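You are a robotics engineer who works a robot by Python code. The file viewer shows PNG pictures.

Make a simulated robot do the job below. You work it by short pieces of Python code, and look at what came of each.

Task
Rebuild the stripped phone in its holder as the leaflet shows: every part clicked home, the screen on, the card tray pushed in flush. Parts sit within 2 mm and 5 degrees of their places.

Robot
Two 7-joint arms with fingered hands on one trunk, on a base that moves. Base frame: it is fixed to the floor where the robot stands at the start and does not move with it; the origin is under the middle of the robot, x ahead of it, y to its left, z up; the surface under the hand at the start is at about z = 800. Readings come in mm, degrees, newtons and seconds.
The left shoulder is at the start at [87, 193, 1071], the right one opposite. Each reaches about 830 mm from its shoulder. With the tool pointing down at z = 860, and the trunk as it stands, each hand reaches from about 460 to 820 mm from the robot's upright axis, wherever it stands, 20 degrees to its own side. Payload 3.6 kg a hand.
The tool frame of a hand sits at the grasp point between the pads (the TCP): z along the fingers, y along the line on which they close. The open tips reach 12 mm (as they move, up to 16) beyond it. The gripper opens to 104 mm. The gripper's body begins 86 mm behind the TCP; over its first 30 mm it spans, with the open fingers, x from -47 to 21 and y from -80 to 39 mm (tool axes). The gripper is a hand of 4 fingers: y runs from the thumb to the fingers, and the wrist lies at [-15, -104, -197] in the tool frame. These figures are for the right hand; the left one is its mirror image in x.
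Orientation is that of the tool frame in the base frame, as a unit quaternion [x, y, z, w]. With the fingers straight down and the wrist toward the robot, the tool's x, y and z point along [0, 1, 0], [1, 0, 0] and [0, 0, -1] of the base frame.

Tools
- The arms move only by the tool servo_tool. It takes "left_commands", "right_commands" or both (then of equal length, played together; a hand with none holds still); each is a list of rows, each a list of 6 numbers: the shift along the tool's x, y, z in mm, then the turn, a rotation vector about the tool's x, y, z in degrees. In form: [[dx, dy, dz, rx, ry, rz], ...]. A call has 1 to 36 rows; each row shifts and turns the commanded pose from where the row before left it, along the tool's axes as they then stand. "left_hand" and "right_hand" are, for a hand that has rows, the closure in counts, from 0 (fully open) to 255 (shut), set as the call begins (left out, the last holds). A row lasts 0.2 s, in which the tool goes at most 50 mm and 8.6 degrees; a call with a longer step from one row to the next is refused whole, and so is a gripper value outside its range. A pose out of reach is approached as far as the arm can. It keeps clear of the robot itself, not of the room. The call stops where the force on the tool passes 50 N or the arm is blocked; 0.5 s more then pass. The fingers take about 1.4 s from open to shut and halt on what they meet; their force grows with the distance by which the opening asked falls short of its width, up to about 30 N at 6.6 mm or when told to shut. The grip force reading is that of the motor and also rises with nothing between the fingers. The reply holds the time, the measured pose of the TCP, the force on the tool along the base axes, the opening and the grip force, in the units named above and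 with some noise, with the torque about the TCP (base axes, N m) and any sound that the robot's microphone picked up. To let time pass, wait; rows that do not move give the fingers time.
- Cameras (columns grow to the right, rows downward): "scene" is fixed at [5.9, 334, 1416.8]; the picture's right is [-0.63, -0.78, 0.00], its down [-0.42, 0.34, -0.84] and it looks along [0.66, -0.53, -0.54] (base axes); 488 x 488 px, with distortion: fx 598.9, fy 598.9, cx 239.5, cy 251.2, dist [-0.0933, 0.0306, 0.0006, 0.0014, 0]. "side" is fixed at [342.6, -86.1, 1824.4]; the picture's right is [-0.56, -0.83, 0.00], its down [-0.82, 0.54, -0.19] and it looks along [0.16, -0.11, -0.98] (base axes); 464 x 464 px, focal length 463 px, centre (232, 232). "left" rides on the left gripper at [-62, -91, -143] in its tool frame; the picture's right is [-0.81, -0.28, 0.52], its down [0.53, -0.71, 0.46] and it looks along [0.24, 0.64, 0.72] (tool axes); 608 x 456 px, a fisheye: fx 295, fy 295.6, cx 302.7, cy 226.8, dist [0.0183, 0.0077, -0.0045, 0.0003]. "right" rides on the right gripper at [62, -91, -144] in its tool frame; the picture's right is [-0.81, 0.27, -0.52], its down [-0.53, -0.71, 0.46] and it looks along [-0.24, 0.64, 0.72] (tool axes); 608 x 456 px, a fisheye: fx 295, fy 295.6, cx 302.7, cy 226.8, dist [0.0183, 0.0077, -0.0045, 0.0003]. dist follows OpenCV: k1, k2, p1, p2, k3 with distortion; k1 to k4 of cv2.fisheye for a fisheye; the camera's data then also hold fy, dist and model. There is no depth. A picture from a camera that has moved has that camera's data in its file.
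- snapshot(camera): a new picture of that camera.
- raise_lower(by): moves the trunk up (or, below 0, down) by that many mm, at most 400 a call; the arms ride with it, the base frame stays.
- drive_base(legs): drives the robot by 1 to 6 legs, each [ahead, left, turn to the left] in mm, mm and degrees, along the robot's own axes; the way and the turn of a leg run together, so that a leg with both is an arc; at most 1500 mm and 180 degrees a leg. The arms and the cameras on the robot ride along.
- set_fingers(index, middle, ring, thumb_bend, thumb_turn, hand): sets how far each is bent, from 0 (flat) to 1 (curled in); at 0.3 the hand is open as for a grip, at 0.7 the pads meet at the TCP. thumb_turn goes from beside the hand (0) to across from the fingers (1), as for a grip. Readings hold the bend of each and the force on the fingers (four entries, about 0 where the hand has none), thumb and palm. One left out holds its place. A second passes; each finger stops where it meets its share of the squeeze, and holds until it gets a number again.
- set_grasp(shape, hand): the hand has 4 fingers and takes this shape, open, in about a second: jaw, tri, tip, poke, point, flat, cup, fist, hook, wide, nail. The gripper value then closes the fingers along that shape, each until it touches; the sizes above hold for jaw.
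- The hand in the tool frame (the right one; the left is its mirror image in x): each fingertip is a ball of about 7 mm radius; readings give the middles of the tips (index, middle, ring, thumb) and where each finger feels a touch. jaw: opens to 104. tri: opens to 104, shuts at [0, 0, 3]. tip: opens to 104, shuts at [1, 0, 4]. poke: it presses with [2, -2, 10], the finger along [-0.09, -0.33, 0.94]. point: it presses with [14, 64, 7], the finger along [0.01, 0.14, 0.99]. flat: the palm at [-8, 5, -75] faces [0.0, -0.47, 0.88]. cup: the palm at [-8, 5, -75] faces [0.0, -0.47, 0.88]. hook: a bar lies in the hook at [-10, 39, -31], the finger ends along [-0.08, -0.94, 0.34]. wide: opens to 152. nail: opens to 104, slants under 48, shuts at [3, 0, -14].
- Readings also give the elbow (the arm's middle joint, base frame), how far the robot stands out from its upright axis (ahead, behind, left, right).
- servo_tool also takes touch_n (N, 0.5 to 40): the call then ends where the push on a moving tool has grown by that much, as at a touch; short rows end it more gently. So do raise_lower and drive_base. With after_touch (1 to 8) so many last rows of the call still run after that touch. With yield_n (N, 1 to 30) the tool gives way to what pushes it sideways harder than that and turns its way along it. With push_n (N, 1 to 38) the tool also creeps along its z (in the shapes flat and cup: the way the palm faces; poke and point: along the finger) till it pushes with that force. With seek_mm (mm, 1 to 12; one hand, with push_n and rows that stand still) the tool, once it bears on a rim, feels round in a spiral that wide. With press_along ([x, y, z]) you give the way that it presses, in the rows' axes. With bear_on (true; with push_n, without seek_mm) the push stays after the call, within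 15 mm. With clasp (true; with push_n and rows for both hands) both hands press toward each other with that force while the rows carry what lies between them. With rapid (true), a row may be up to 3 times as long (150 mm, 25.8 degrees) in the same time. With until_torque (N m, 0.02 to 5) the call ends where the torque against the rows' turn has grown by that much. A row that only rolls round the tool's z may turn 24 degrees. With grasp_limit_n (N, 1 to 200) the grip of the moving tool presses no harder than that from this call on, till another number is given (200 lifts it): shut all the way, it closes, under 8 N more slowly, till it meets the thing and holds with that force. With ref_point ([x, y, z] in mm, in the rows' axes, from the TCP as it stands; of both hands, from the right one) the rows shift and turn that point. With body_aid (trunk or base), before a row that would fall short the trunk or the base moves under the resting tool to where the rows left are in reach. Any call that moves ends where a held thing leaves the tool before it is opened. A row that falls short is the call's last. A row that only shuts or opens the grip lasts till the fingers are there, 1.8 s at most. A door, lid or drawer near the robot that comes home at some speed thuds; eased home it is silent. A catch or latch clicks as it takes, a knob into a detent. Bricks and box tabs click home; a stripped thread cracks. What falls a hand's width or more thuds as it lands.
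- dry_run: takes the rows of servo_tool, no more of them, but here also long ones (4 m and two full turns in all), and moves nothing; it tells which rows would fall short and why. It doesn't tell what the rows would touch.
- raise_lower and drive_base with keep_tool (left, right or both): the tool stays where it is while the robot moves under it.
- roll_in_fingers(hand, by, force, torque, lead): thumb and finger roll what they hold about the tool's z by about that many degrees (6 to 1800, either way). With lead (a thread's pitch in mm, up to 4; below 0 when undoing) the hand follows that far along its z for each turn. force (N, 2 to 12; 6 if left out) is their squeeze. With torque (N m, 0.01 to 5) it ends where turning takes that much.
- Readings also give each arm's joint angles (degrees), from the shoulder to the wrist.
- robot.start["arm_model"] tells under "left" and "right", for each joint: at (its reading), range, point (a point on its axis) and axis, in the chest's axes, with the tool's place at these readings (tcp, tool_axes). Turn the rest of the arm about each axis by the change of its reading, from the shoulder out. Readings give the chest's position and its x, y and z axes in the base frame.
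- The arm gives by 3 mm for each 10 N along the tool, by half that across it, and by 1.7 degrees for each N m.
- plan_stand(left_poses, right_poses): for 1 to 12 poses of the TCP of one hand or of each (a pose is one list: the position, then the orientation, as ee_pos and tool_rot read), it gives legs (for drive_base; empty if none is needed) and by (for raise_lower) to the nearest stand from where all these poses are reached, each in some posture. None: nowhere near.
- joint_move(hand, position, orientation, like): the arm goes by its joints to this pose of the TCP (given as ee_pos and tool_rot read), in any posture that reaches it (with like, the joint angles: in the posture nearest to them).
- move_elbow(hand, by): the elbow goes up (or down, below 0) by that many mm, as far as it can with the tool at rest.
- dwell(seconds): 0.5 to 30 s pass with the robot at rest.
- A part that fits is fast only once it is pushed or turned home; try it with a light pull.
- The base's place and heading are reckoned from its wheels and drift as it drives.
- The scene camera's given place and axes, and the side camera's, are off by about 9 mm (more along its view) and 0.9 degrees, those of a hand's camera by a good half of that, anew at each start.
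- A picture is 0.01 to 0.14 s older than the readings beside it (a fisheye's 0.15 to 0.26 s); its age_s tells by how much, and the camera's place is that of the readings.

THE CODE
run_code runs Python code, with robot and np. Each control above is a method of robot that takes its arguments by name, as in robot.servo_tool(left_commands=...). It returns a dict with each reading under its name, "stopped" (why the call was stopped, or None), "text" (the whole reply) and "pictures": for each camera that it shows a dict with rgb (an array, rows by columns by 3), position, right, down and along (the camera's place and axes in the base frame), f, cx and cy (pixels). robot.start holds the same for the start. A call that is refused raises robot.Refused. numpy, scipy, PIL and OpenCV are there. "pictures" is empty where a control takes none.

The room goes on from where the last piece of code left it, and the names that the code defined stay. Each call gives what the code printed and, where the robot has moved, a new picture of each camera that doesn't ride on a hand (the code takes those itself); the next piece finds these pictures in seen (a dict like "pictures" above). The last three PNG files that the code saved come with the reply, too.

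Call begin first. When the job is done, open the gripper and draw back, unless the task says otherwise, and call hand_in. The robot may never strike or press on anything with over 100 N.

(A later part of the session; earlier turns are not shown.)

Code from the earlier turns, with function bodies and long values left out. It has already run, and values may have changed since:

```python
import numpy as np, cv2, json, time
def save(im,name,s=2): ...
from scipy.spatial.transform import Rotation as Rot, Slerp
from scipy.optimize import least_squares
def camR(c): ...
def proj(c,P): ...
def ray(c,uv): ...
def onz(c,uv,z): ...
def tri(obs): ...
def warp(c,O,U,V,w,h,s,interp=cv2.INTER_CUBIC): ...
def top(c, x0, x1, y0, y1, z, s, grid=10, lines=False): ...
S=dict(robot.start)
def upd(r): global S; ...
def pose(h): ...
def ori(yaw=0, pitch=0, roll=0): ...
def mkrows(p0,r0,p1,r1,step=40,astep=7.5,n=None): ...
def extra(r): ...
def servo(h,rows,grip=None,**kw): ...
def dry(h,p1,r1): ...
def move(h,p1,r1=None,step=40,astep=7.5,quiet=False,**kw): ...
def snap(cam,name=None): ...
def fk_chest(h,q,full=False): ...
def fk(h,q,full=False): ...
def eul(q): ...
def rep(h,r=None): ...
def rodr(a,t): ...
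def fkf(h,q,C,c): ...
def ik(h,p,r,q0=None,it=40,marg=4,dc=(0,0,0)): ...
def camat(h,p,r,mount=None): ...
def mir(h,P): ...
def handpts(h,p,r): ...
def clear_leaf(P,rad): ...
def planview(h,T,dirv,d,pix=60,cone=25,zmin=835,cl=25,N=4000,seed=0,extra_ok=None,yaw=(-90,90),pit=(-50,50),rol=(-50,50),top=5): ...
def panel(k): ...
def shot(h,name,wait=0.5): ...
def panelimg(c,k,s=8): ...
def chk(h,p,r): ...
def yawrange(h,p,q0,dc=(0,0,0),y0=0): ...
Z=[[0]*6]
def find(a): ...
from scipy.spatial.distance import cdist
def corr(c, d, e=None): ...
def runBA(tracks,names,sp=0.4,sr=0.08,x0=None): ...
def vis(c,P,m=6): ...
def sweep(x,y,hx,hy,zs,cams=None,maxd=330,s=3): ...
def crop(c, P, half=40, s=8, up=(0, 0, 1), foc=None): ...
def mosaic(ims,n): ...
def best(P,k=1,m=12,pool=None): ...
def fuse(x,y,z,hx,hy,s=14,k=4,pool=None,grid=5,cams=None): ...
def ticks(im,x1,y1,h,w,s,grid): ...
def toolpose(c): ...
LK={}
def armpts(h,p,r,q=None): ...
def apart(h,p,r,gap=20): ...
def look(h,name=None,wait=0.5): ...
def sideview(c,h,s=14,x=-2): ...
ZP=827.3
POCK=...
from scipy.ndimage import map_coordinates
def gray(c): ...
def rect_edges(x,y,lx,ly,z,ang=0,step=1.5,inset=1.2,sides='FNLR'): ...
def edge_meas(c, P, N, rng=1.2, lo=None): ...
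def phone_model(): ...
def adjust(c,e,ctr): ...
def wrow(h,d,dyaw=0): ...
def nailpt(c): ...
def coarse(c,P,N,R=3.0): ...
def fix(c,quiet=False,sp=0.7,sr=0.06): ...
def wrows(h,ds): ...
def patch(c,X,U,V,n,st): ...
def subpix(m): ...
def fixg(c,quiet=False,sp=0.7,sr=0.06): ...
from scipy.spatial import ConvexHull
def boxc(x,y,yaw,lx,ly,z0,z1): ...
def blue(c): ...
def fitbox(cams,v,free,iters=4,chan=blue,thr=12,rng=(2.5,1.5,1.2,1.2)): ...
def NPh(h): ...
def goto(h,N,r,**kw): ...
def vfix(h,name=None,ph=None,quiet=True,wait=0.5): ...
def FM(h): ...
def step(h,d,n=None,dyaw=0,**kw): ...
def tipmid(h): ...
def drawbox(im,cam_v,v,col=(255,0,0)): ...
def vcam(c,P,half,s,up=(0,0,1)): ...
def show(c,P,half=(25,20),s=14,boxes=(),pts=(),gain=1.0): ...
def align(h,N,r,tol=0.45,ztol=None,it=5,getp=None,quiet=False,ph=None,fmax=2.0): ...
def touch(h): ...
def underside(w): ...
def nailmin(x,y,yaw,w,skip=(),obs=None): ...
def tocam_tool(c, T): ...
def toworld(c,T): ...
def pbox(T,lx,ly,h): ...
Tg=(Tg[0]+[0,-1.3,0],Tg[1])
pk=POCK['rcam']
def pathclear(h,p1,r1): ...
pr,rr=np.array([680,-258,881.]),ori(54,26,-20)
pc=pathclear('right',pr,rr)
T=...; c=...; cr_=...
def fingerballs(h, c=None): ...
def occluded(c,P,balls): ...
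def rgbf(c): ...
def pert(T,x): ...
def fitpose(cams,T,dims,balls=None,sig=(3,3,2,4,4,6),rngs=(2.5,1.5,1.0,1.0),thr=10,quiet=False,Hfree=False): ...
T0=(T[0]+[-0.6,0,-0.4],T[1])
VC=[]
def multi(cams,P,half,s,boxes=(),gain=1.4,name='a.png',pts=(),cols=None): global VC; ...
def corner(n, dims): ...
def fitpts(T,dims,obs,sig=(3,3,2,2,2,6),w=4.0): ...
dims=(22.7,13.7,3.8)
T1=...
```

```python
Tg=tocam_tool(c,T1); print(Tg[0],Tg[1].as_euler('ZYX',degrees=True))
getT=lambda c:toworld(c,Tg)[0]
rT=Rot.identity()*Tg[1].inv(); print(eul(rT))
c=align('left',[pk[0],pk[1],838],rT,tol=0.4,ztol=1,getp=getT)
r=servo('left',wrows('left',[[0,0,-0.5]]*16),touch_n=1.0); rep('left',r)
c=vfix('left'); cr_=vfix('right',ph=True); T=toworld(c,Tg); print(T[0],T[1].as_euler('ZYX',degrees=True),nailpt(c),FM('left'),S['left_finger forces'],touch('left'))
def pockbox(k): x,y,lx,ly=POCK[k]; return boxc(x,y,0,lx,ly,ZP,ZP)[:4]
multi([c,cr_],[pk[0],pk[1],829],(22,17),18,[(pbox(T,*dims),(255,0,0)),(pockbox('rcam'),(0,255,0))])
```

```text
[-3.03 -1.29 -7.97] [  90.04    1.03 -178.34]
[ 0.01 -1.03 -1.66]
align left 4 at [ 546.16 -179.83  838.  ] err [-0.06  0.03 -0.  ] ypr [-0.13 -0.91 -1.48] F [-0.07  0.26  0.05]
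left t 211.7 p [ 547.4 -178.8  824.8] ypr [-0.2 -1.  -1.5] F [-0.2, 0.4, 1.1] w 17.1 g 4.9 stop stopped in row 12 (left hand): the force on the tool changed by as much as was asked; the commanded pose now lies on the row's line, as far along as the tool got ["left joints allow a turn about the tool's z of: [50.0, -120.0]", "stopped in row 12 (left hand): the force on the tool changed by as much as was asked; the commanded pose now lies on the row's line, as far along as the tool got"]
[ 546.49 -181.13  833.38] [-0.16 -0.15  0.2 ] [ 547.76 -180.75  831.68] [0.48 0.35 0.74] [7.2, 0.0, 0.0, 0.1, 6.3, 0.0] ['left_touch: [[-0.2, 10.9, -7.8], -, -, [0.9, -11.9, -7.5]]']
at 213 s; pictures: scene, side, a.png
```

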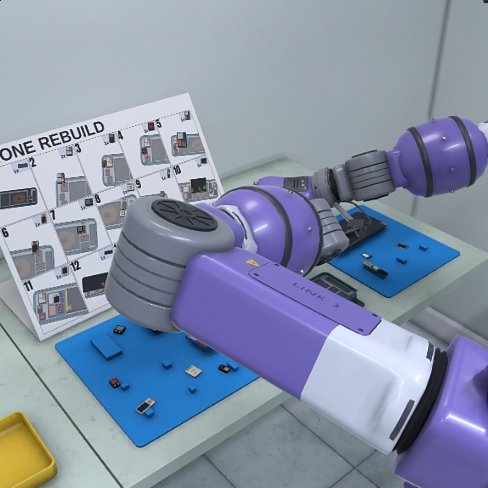

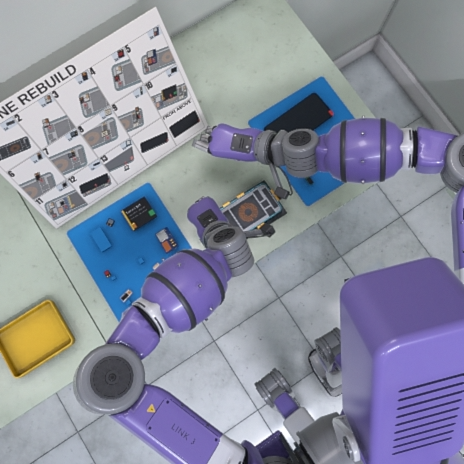

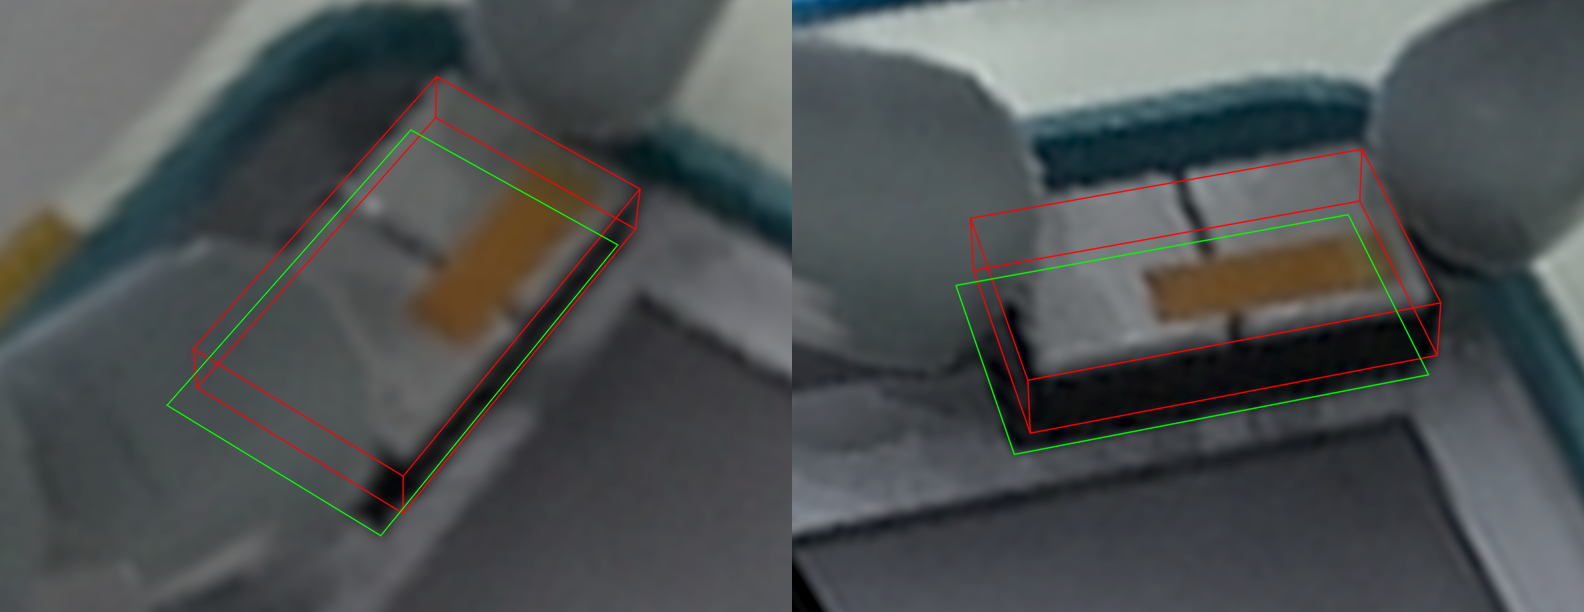

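```python
def surfpts(dims,st=0.4,inset=0.25):
    lx,ly,H=dims; g=lambda L:np.linspace(-L/2+inset,L/2-inset,max(2,int(L/st)))
    X,Y=np.meshgrid(g(lx),g(ly)); F=[(np.c_[X.ravel(),Y.ravel(),0*X.ravel()],[0,0,1])]
    if H>1.5:
        zz=-np.linspace(0.2,H-0.9,max(2,int(H/st)))
        for sg in(1,-1):
            X,Zz=np.meshgrid(g(lx),zz); F.append((np.c_[X.ravel(),0*X.ravel()+sg*ly/2,Zz.ravel()],[0,sg,0]))
            Y,Zz=np.meshgrid(g(ly),zz); F.append((np.c_[0*Y.ravel()+sg*lx/2,Y.ravel(),Zz.ravel()],[sg,0,0]))
    return F
def sample(c,P,sg):
    key='s%.1f'%sg
    if key not in c: c[key]=np.sqrt(cv2.GaussianBlur(c['rgb'].astype(np.float32),(0,0),sg)+2)
    uv=proj(c,P); return np.stack([map_coordinates(c[key][...,j],[uv[:,1],uv[:,0]],order=1) for j in range(3)],1)
def mkref(cams,T,dims,balls):
    ref={}
    for c in cams:
        L=np.vstack([P for P,n in surfpts(dims,max(0.4,np.sqrt(dims[0]*dims[1]/2500))) if T[1].apply(n)@(c['position']-T[0])>0.2*np.linalg.norm(c['position']-T[0])])
        L=L[~occluded(c,T[0]+T[1].apply(L),balls)]; ref[c['cam']]=(L,c,T)
    return ref
def track(ref,cams,T,balls,sig=(3,3,2,1.5,1.5,4),quiet=False):
    x=np.full(6,1e-4); sig=np.array(sig,float)
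    for sg in(1.3,0.6):
        D=[]
        for c in cams:
            if c['cam'] not in ref: continue
            L,c0,T0=ref[c['cam']]; Tn=pert(T,x); L=L[~occluded(c,Tn[0]+Tn[1].apply(L),balls)]
            if len(L)>30: D.append((c,L,sample(c0,T0[0]+T0[1].apply(L),sg)))
        def nrm(A):
            Lm=A.mean(1); A=np.c_[Lm,2*(A[:,0]-A[:,2]),2*(A[:,0]+A[:,2]-2*A[:,1])/2]; A=A-A.mean(0); return A/np.sqrt((A**2).sum(1).mean())
        def res(x,raw=False):
            Tn=pert(T,x); r=[(nrm(sample(c,Tn[0]+Tn[1].apply(L),sg))-nrm(A)).ravel() for c,L,A in D]
            if raw: return [round(float(1-(a**2).sum()/(len(a)/3)/2),2) for a in r]
            r=np.concatenate(r)/0.3; return np.r_[np.sign(r)*np.sqrt(np.log1p(r*r))*0.35,x/sig]
        x=least_squares(res,x,diff_step=None,x_scale=[1,1,1,4,4,4],jac=lambda x:np.stack([(res(x+d)-res(x-d))/(2*d.sum()) for d in np.diag([.03,.03,.03,.15,.15,.15])],1),max_nfev=25).x
    Tn=pert(T,x)
    if not quiet: print('track',Tn[0],'ypr',Tn[1].as_euler('ZYX',degrees=True),'dx',x,'ncc',res(x,True))
    return Tn
REF=mkref([LK['h1'],LK['o1']],T1,dims,fingerballs('left',LK['h1']))
t0=time.time(); T2=track(REF,[c,cr_],T,fingerballs('left',c)); print(time.time()-t0)
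multi([c,cr_],[pk[0],pk[1],829],(22,17),18,[(pbox(T2,*dims),(255,0,0)),(pockbox('rcam'),(0,255,0))])
```

```text
track [ 546.64 -180.98  832.8 ] ypr [-0.58 -0.58 -3.57] dx [ 0.15  0.15 -0.59 -3.77 -0.41 -0.45] ncc [0.97, 0.95]
1.2299168109893799
at 213 s; pictures: a.png
```

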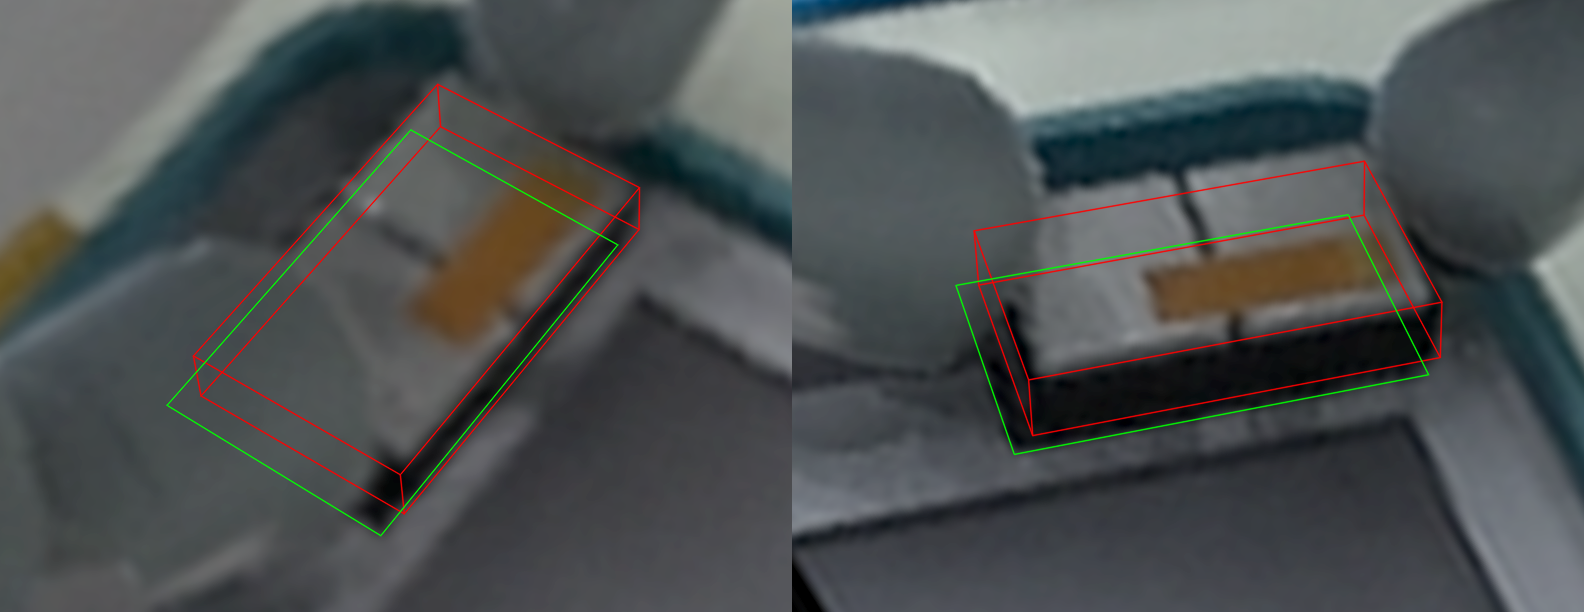

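```python
T2=track(REF,[c,cr_],T,fingerballs('left',c),sig=(3,3,2,.05,.05,2))
OBS={'left':'right','right':'left'}
def where(h,sig=(3,3,2,.05,.05,1),quiet=True,wait=0.5):
    global Tg,c,cr_,T
    c=vfix(h,wait=wait); cr_=vfix(OBS[h],ph=True,wait=0); T=track(REF,[c,cr_],toworld(c,Tg),fingerballs(h,c),sig=sig,quiet=quiet); return T
def center(h,tgt,tol=0.2,ztol=0.5,ytol=0.4,it=10,yaw=0,fmax=3,gain=0.8):
    for i in range(it+1):
        T=where(h); e=np.array(tgt)-T[0]; dy=(yaw-T[1].as_euler('ZYX',degrees=True)[0]+180)%360-180
        print(i,'err',e,'yaw',round(dy,2),'F',FM(h))
        if (np.abs(e[:2]).max()<tol and abs(e[2])<ztol and abs(dy)<ytol) or i==it or np.linalg.norm(FM(h))>fmax: break
        servo(h,[wrow(h,e*gain,dy*0.8 if abs(dy)>ytol*0.6 else 0)])
    return T
step('left',[0,0.5,1.0])
T=center('left',[pk[0],pk[1],833.9])
multi([c,cr_],[pk[0],pk[1],829],(22,17),18,[(pbox(T,*dims),(255,0,0)),(pockbox('rcam'),(0,255,0))])
```

```text
track [ 546.63 -180.97  833.03] ypr [-0.63 -0.14  0.18] dx [ 0.14  0.16 -0.35 -0.01  0.   -0.47] ncc [0.96, 0.94]
0 err [0.3  0.48 0.01] yaw 0.42 F [ 0.06 -0.1  -0.15]
1 err [ 0.4  -0.89 -1.2 ] yaw -0.15 F [-0.05 -0.19  0.02]
2 err [-0.46  0.45  0.33] yaw 0.12 F [ 0.46  0.14 -0.38]
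3 err [-1.14 -0.41  0.38] yaw -0.01 F [-0.03 -0.35  0.21]
4 err [ 0.23 -0.29  0.34] yaw -0.06 F [0.17 0.2  0.06]
5 err [ 0.22 -0.3   0.38] yaw -0.05 F [-0.02 -0.2  -0.15]
6 err [ 0.04  1.18 -0.6 ] yaw 0.05 F [0.22 0.52 0.21]
7 err [ 0.23 -0.2   0.34] yaw 0.04 F [-0.03  0.06  0.01]
8 err [ 0.83  0.57 -0.67] yaw -0.27 F [ 0.   -0.45 -0.53]
9 err [ 0.15 -0.15 -0.68] yaw -0.12 F [ 0.17 -0.36  0.  ]
10 err [ 0.16 -0.24  0.37] yaw 0.04 F [-0.03 -0.01 -0.19]
at 223 s; pictures: scene, side, a.png
```

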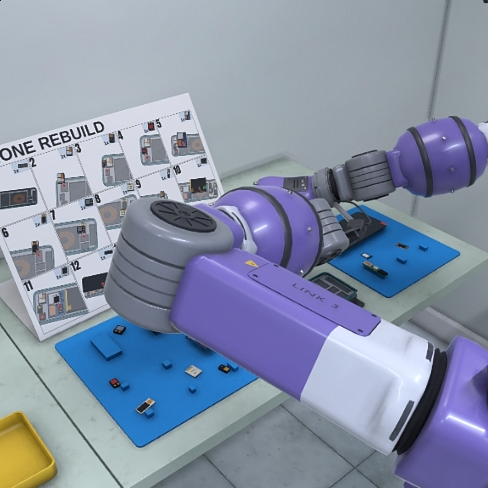

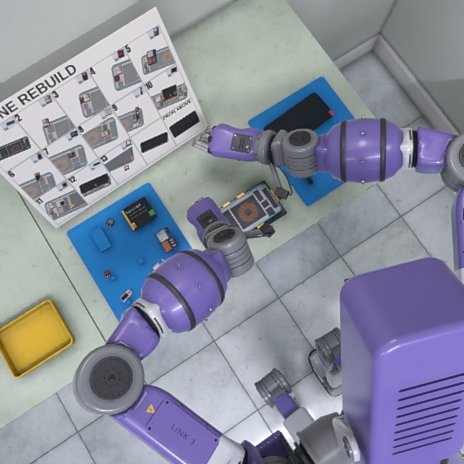

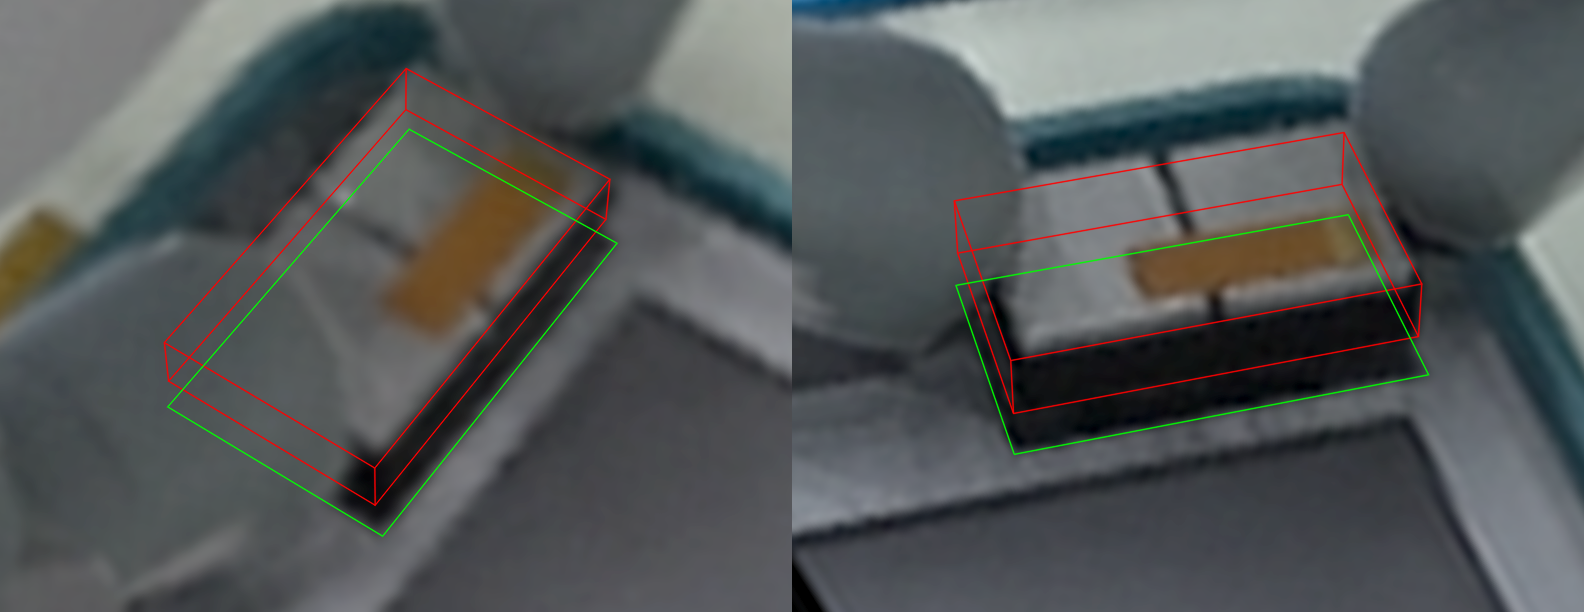

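```python
r=servo('left',Z*3,grip=200); rep('left',r); print(S['left_fingertips'],S['left_finger forces'],touch('left'))
c=vfix('left'); cr_=vfix('right',ph=True,wait=0)
T2=track(REF,[c,cr_],(np.array([pk[0],pk[1],830]),Rot.identity()),fingerballs('left',c),sig=(3,3,2,3,3,3))
multi([c,cr_],[pk[0],pk[1],829],(22,17),18,[(pbox(T2,*dims),(255,0,0)),(pockbox('rcam'),(0,255,0))])
multi([c,cr_],[pk[0],pk[1],829],(22,17),18,name='b.png')
```

```text
left t 224.8 p [ 546.1 -176.9  825.1] ypr [ 0.5 -1.  -1.5] F [-0.2, -0.7, 0.3] w 22.9 g 0.1 stop None ["left joints allow a turn about the tool's z of: [50.0, -120.0]"]
[[-2.9, 18.0, -13.7], [9.4, -4.6, -48.1], [24.3, -6.9, -56.0], [-1.9, -20.3, -15.5]] [0.0, 0.0, 0.0, 0.1, 0.1, 0.1] []
track [ 545.88 -177.99  829.5 ] ypr [-0.75 -0.22 -3.77] dx [-0.22  1.81 -0.5  -3.77 -0.19 -0.76] ncc [0.94, 0.95]
at 225 s; pictures: scene, side, a.png, b.png
```

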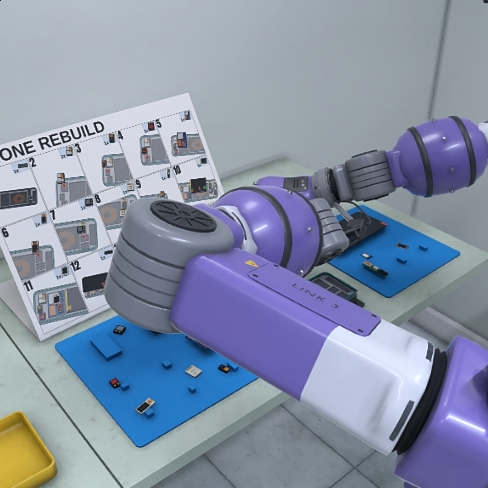

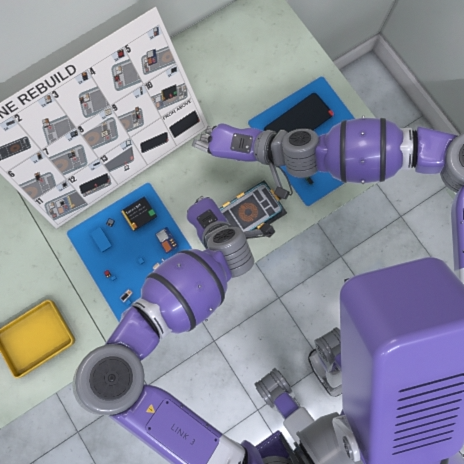

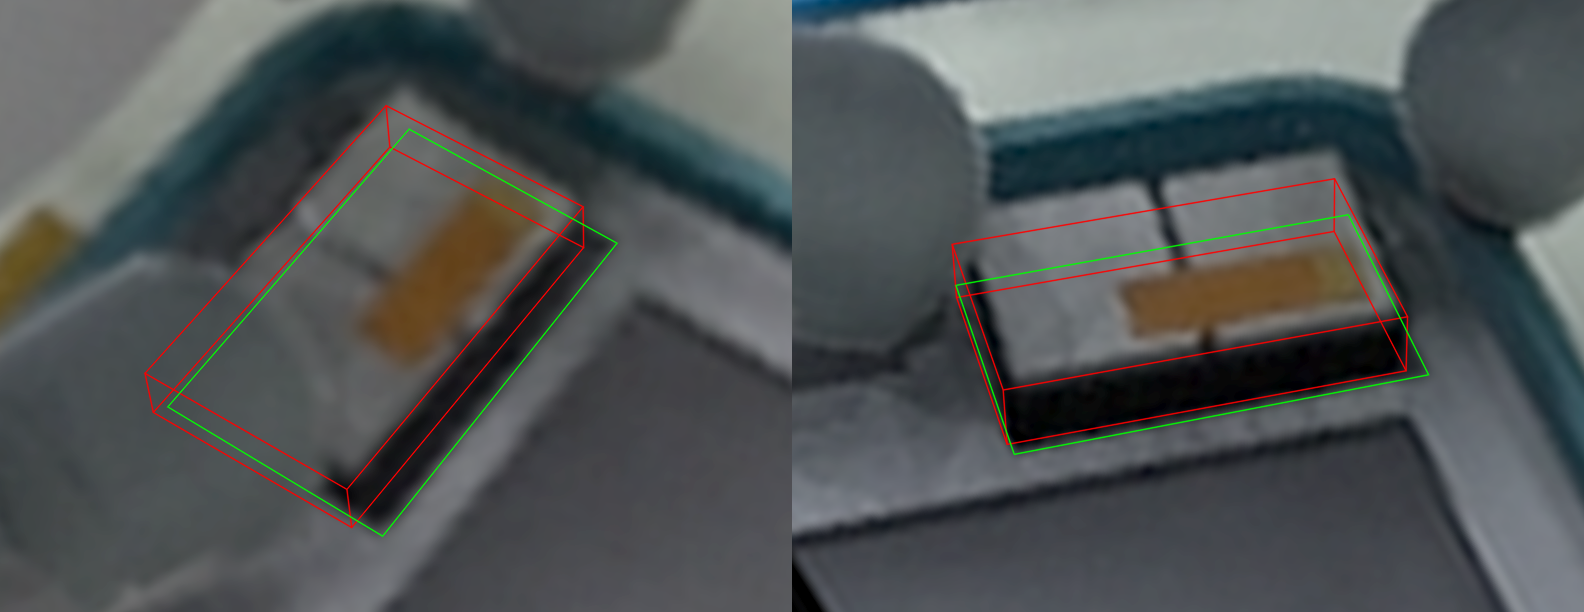

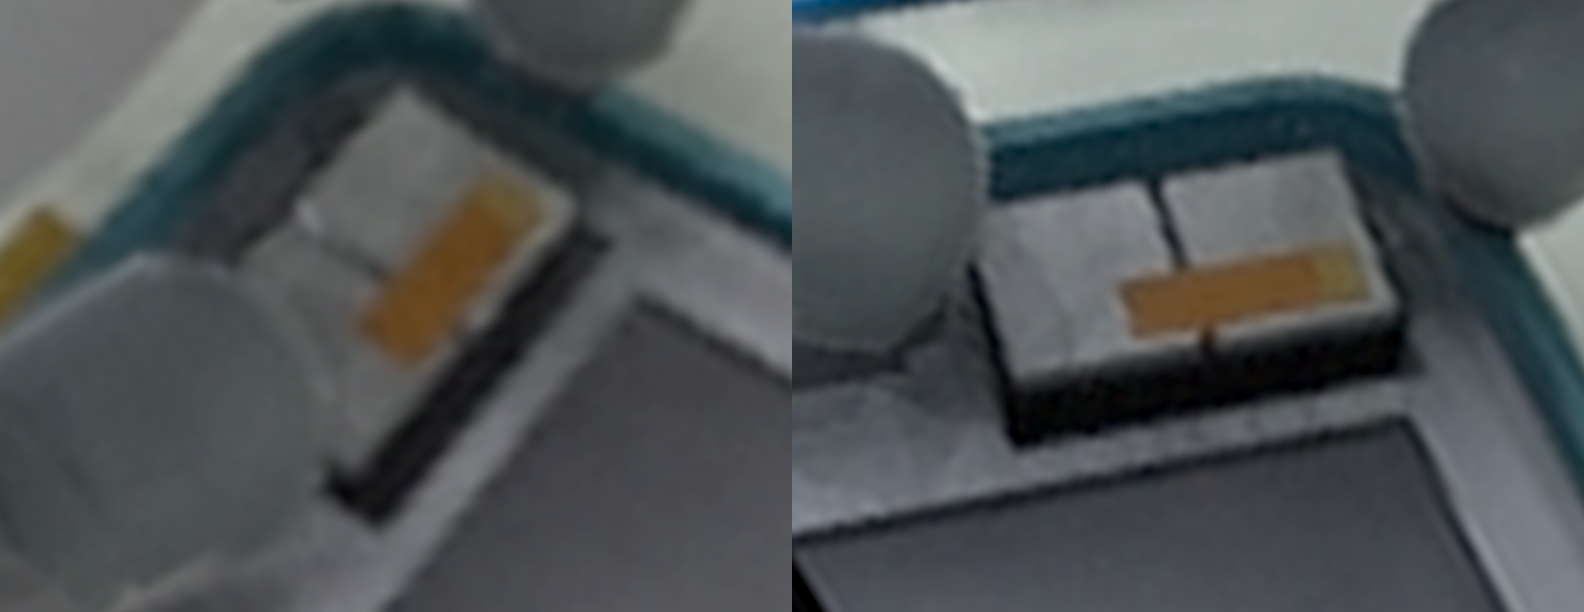

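```python
def tri2(pa,pb):
    P,e=tri([(VC[0][0],np.array(pa,float)),(VC[1][0],np.array([pb[0]-VC[1][1],pb[1]],float))]); print(P,np.round(e,1)); return P
tri2((405,88),(1338,152)); tri2((577,203),(1396,303)); tri2((347,487),(1018,380)); tri2((405,368),(1136,340)); tri2((360,332),(1119,286)); tri2((377,525),(1016,447))
step('left',[0,0,20])
move('left',[590,-135,850],ori(0))
c=vfix('left',quiet=False); print(c['position'])
save(np.hstack([fuse(540,-182,z,25,22,16,cams=[c]) for z in(827.3,831)]),'a.png',1)
```

```text
[ 556.9  -172.96  832.36] [0.4 0.4]
[ 556.43 -184.98  831.12] [0.2 0.2]
[ 535.04 -184.39  829.8 ] [7.8 7.8]
[ 542.3  -183.01  830.19] [1. 1.]
[ 542.06 -180.23  831.75] [0.2 0.2]
[ 534.72 -186.42  827.27] [1.5 1.5]
left t 226.9 p [ 588.2 -134.   849.8] ypr [-0.2 -0.2 -0.2] F [-0.3, -0.7, 0.7] w 23.0 g 0.0 stop None ["left joints allow a turn about the tool's z of: [140.0, -130.0]"]
fix left [ 0.43  0.36 -0.08 -0.04 -0.04  0.01] n 459 193 mad 0.035
[ 505.76 -192.9   992.22]
at 227 s; pictures: scene, side, a.png
```

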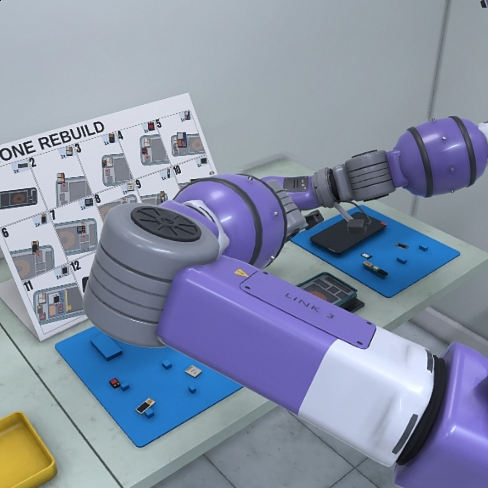

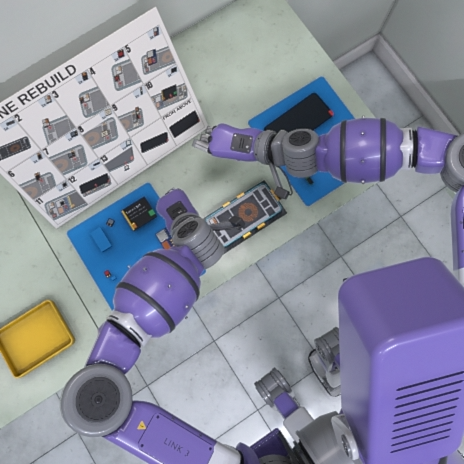

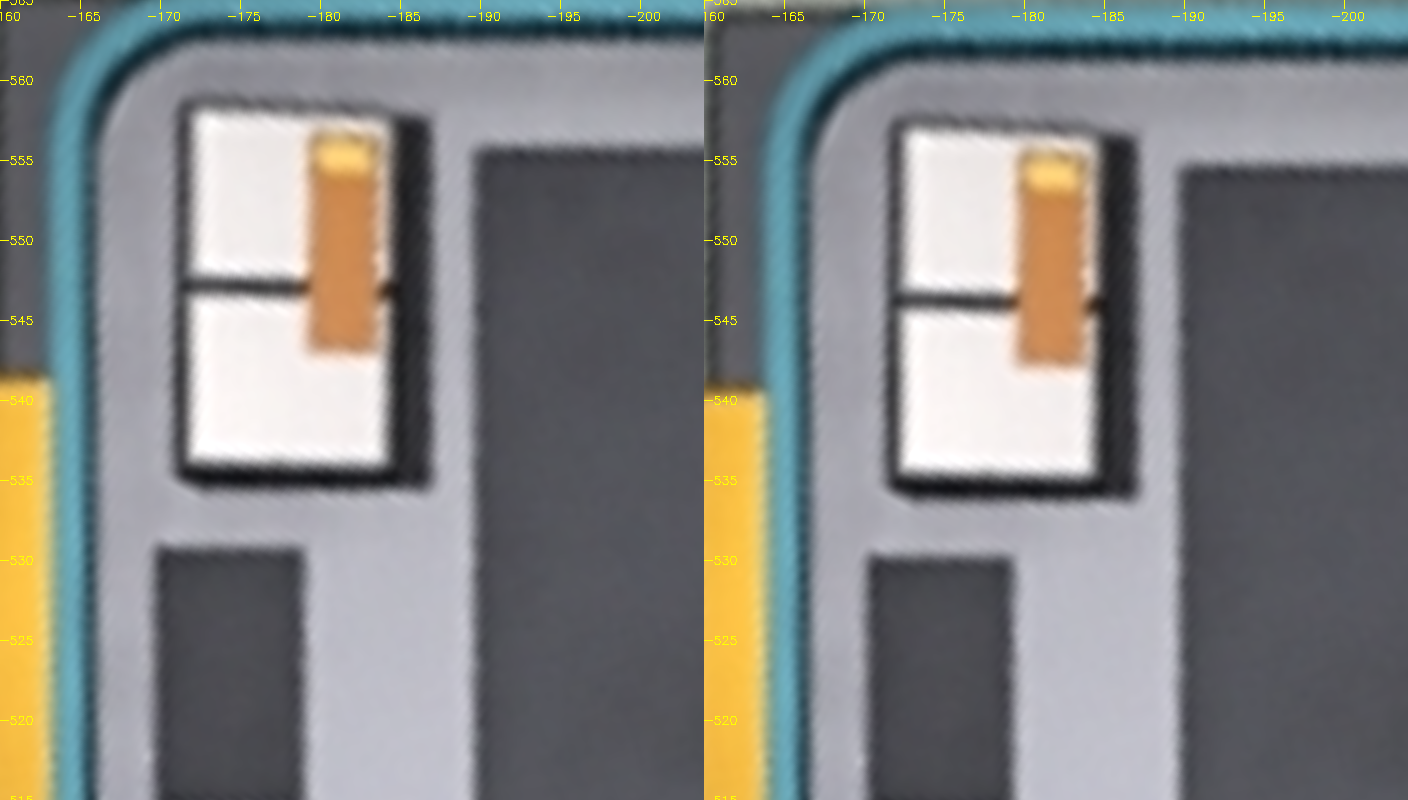

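```python
move('left',[548,-176,875],ori(0))
r=upd(robot.set_grasp(shape='poke',hand='left')); print(S['left_fingertips'],S['left_width'],extra(r))
r=servo('left',Z*2,grasp_limit_n=200); print(S['left_fingertips'])
c=vfix('left'); cr_=vfix('right',ph=True,wait=0)
tp=c['tp']+c['tr'].apply(S['left_fingertips'][0]); print(tp)
multi([c,cr_],tp,(45,40),8,pts=[tp])
```

```text
left t 228.1 p [ 550.4 -175.8  875. ] ypr [-0.1  0.2  0.2] F [-1.1, 0.2, 0.6] w 23.0 g 0.0 stop None ["left joints allow a turn about the tool's z of: [170.0, -140.0]"]
[[-2.1, 4.0, 3.8], [8.6, -3.9, -45.4], [24.7, -7.8, -49.0], [-11.0, 0.2, -39.2]] 0.0 []
[[-1.5, 1.5, 3.4], [9.3, -4.1, -46.5], [24.8, -6.4, -55.0], [-6.0, -2.5, -40.9]]
[ 551.89 -177.59  871.98]
at 231 s; pictures: scene, side, a.png
```

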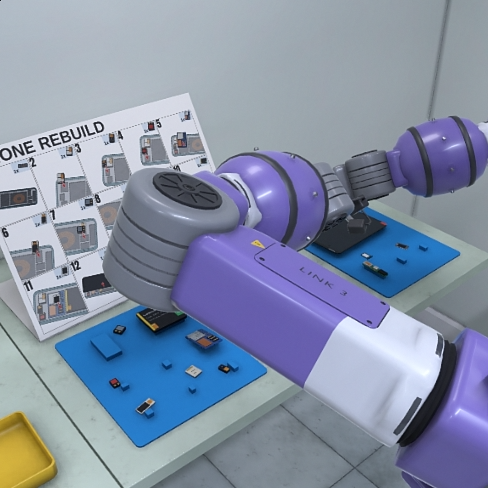

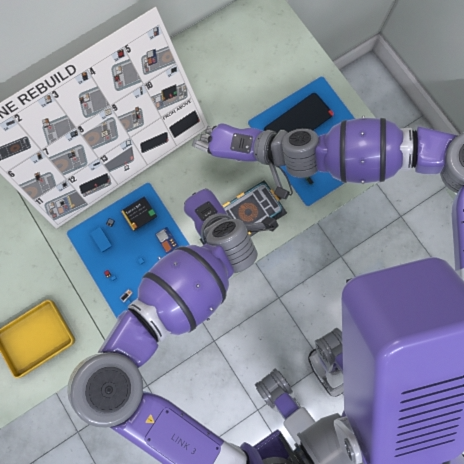

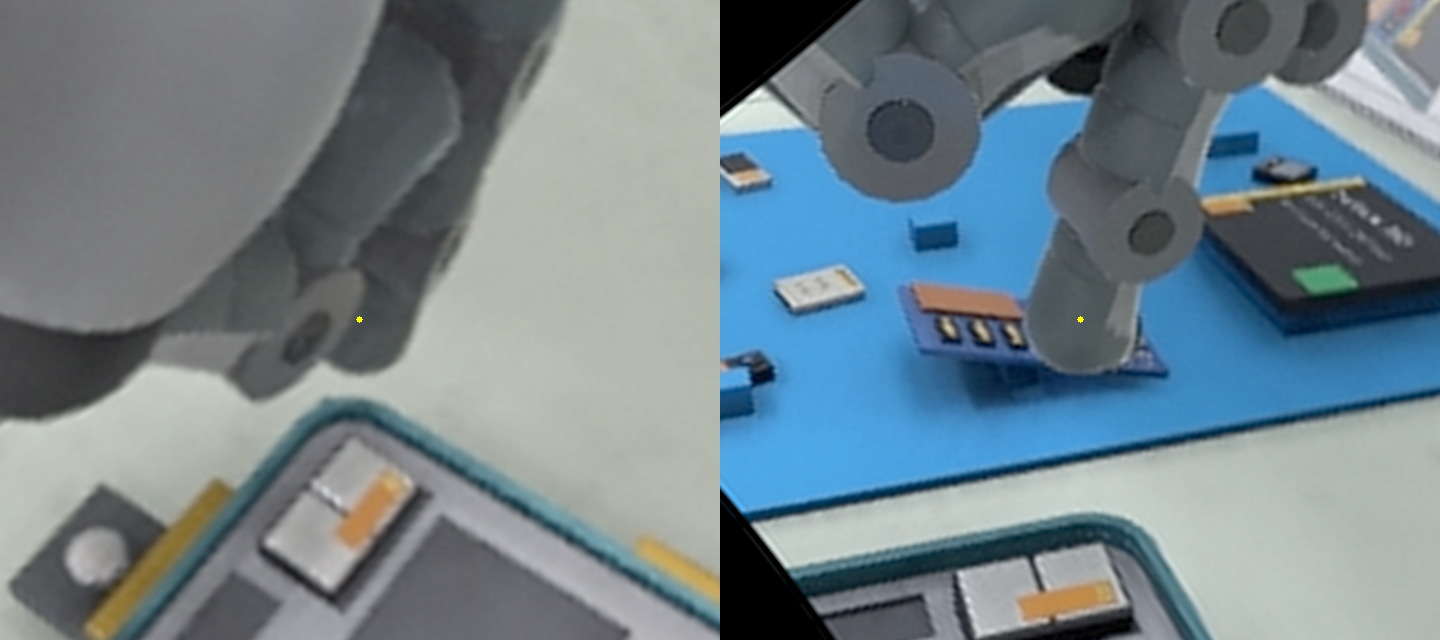

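```python
def pokept(c):
    t=np.array(S[c['cam']+'_fingertips'][0]); return c['tp']+c['tr'].apply(t)-[0,0,7]
def poketo(h,P,r,tol=0.6,**kw):
    t=np.array(S[h+'_fingertips'][0]); move(h,np.array(P,float)+[0,0,7]-r.apply(t),r,quiet=True)
    return align(h,P,r,tol=tol,ztol=1,it=3,getp=pokept,**kw)
def sounds(r): return [l for l in extra(r) if 'joints allow' not in l]
def state(h,r=None,P=None,name='a.png',half=(22,17),boxes=()):
    global c,cr_
    c=vfix(h); cr_=vfix(OBS[h],ph=True,wait=0)
    print('tip',pokept(c),'F',FM(h),S[h+'_finger forces'],touch(h),sounds(r) if r else '')
    if P is not None: multi([c,cr_],P,half,396/half[0],boxes,name=name)
poketo('left',[546,-179,836],ori(0))
r=servo('left',wrows('left',[[0,0,-0.5]]*16),touch_n=1.2); state('left',r)
r=servo('left',wrows('left',[[0,-0.5,0]]*6+[[0,0,0]]*2),push_n=2,press_along=[0,0,1]); state('left',r,[pk[0],pk[1],829])
```

```text
align left 1 at [ 546.07 -179.09  836.26] err [-0.07  0.09 -0.26] ypr [-0.18  0.16  0.12] F [ 0.03 -0.16  0.15]
tip [ 548.19 -179.57  831.53] F [-0.17 -0.15  0.67] [0.6, 0.0, 0.0, 0.1, 0.0, 0.0] ['left_touch: [[-0.1, 3.5, 9.7], -, -, -]'] ["stopped in row 14 (left hand): the force on the tool changed by as much as was asked; the commanded pose now lies on the row's line, as far along as the tool got"]
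tip [ 546.75 -182.27  830.32] F [-0.78  0.47  2.92] [2.8, 0.1, 0.1, 0.0, 0.0, 0.0] ['left_touch: [[-1.3, 3.5, 9.5], -, -, -]'] []
at 239 s; pictures: scene, side, a.png
```

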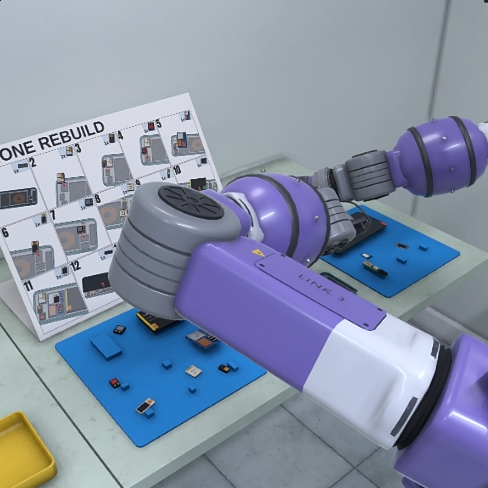

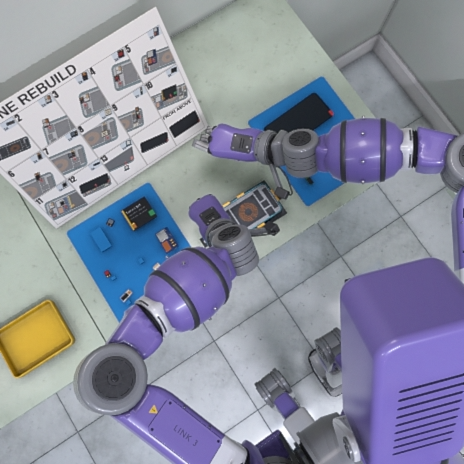

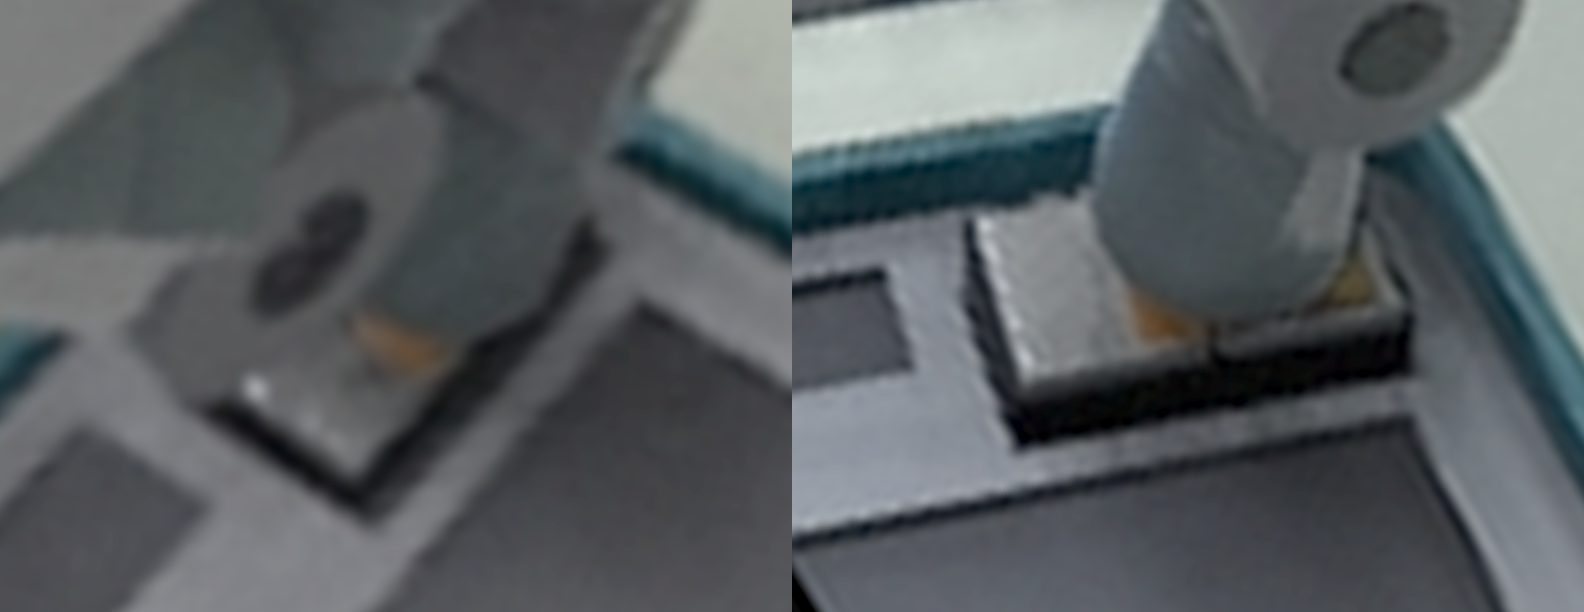

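```python
step('left',[0,0,10])
RP=ori(0,22)
print(pathclear('left',np.array([546,-178,845.])-RP.apply(S['left_fingertips'][0]),RP))
poketo('left',[546,-178,838],RP)
r=servo('left',wrows('left',[[0,0,-0.5]]*20),touch_n=1.2); state('left',r)
r=servo('left',wrows('left',[[0,-0.5,0]]*6+[[0,0,0]]*2),push_n=2,press_along=list(pose('left')[1].inv().apply([0,0,-1]))); state('left',r,[pk[0],pk[1],829])
```

```text
(42, (142, 814), 'every row is in reach')
align left 3 at [ 545.88 -177.62  838.22] err [ 0.12 -0.38 -0.22] ypr [-0.09 22.    0.01] F [ 0.08 -0.1   0.1 ]
tip [ 544.89 -176.64  830.11] F [ 0.12 -0.23  0.75] [0.7, 0.0, 0.1, 0.1, 0.0, 0.0] ['left_touch: [[-1.3, -3.6, 8.1], -, -, -]'] ["stopped in row 15 (left hand): the force on the tool changed by as much as was asked; the commanded pose now lies on the row's line, as far along as the tool got"]
tip [ 546.78 -179.74  830.67] F [ 0.1  -0.09  0.6 ] [0.8, 0.0, 0.1, 0.0, 0.1, 0.0] ['left_touch: [[-1.1, -1.5, 9.7], -, -, -]'] []
at 252 s; pictures: scene, side, a.png
```

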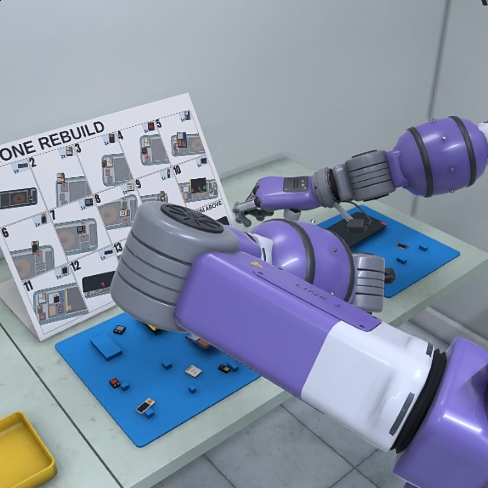

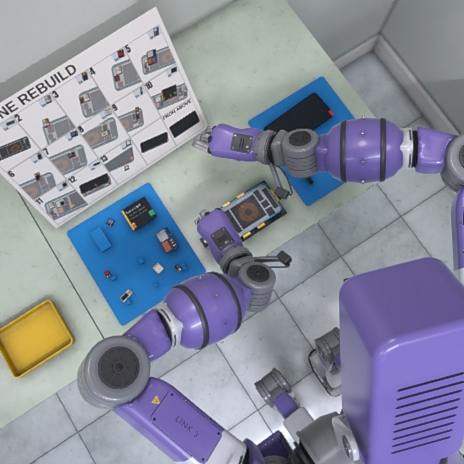

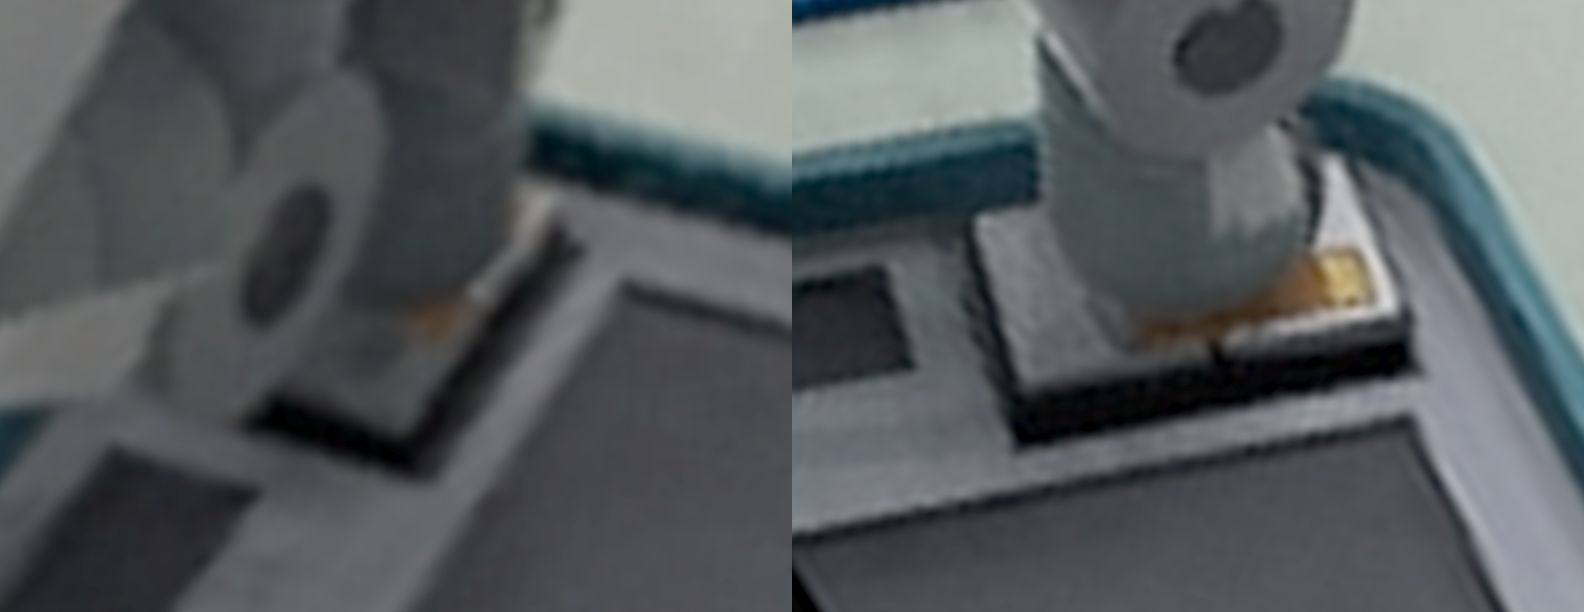

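```python
def DOWN(h): return [float(v) for v in pose(h)[1].inv().apply([0,0,-1])]
r=servo('left',Z*4,push_n=4,press_along=DOWN('left')); state('left',r)
for i in range(3):
    r=servo('left',wrows('left',[[0,-0.4,0]]*3+[[0,0,0]]*2),push_n=4,press_along=DOWN('left')); state('left',r,[pk[0],pk[1],829],name='abc'[i]+'.png')
```

```text
tip [ 545.87 -180.22  830.92] F [-2.17 -0.51  5.57] [5.8, 0.0, 0.0, 0.0, 0.1, 0.0] ['left_touch: [[2.8, 1.7, 9.7], -, -, -]'] []
tip [ 548.88 -180.93  830.72] F [-1.58 -0.31  3.41] [2.6, 0.1, 0.0, 0.0, 0.0, 0.1] ['left_touch: [[0.0, 3.3, 10.4], -, -, -]'] []
tip [ 547.46 -181.67  830.02] F [1.38 0.61 3.88] [3.7, 0.0, 0.0, 0.1, 0.1, 0.0] ['left_touch: [[2.1, 1.9, 9.0], -, -, -]'] []
tip [ 544.62 -184.75  830.04] F [1.08 0.3  3.15] [3.3, 0.0, 0.0, 0.0, 0.1, 0.1] ['left_touch: [[0.0, -1.5, 8.3], -, -, -]'] []
at 259 s; pictures: scene, side, a.png, b.png, c.png
```

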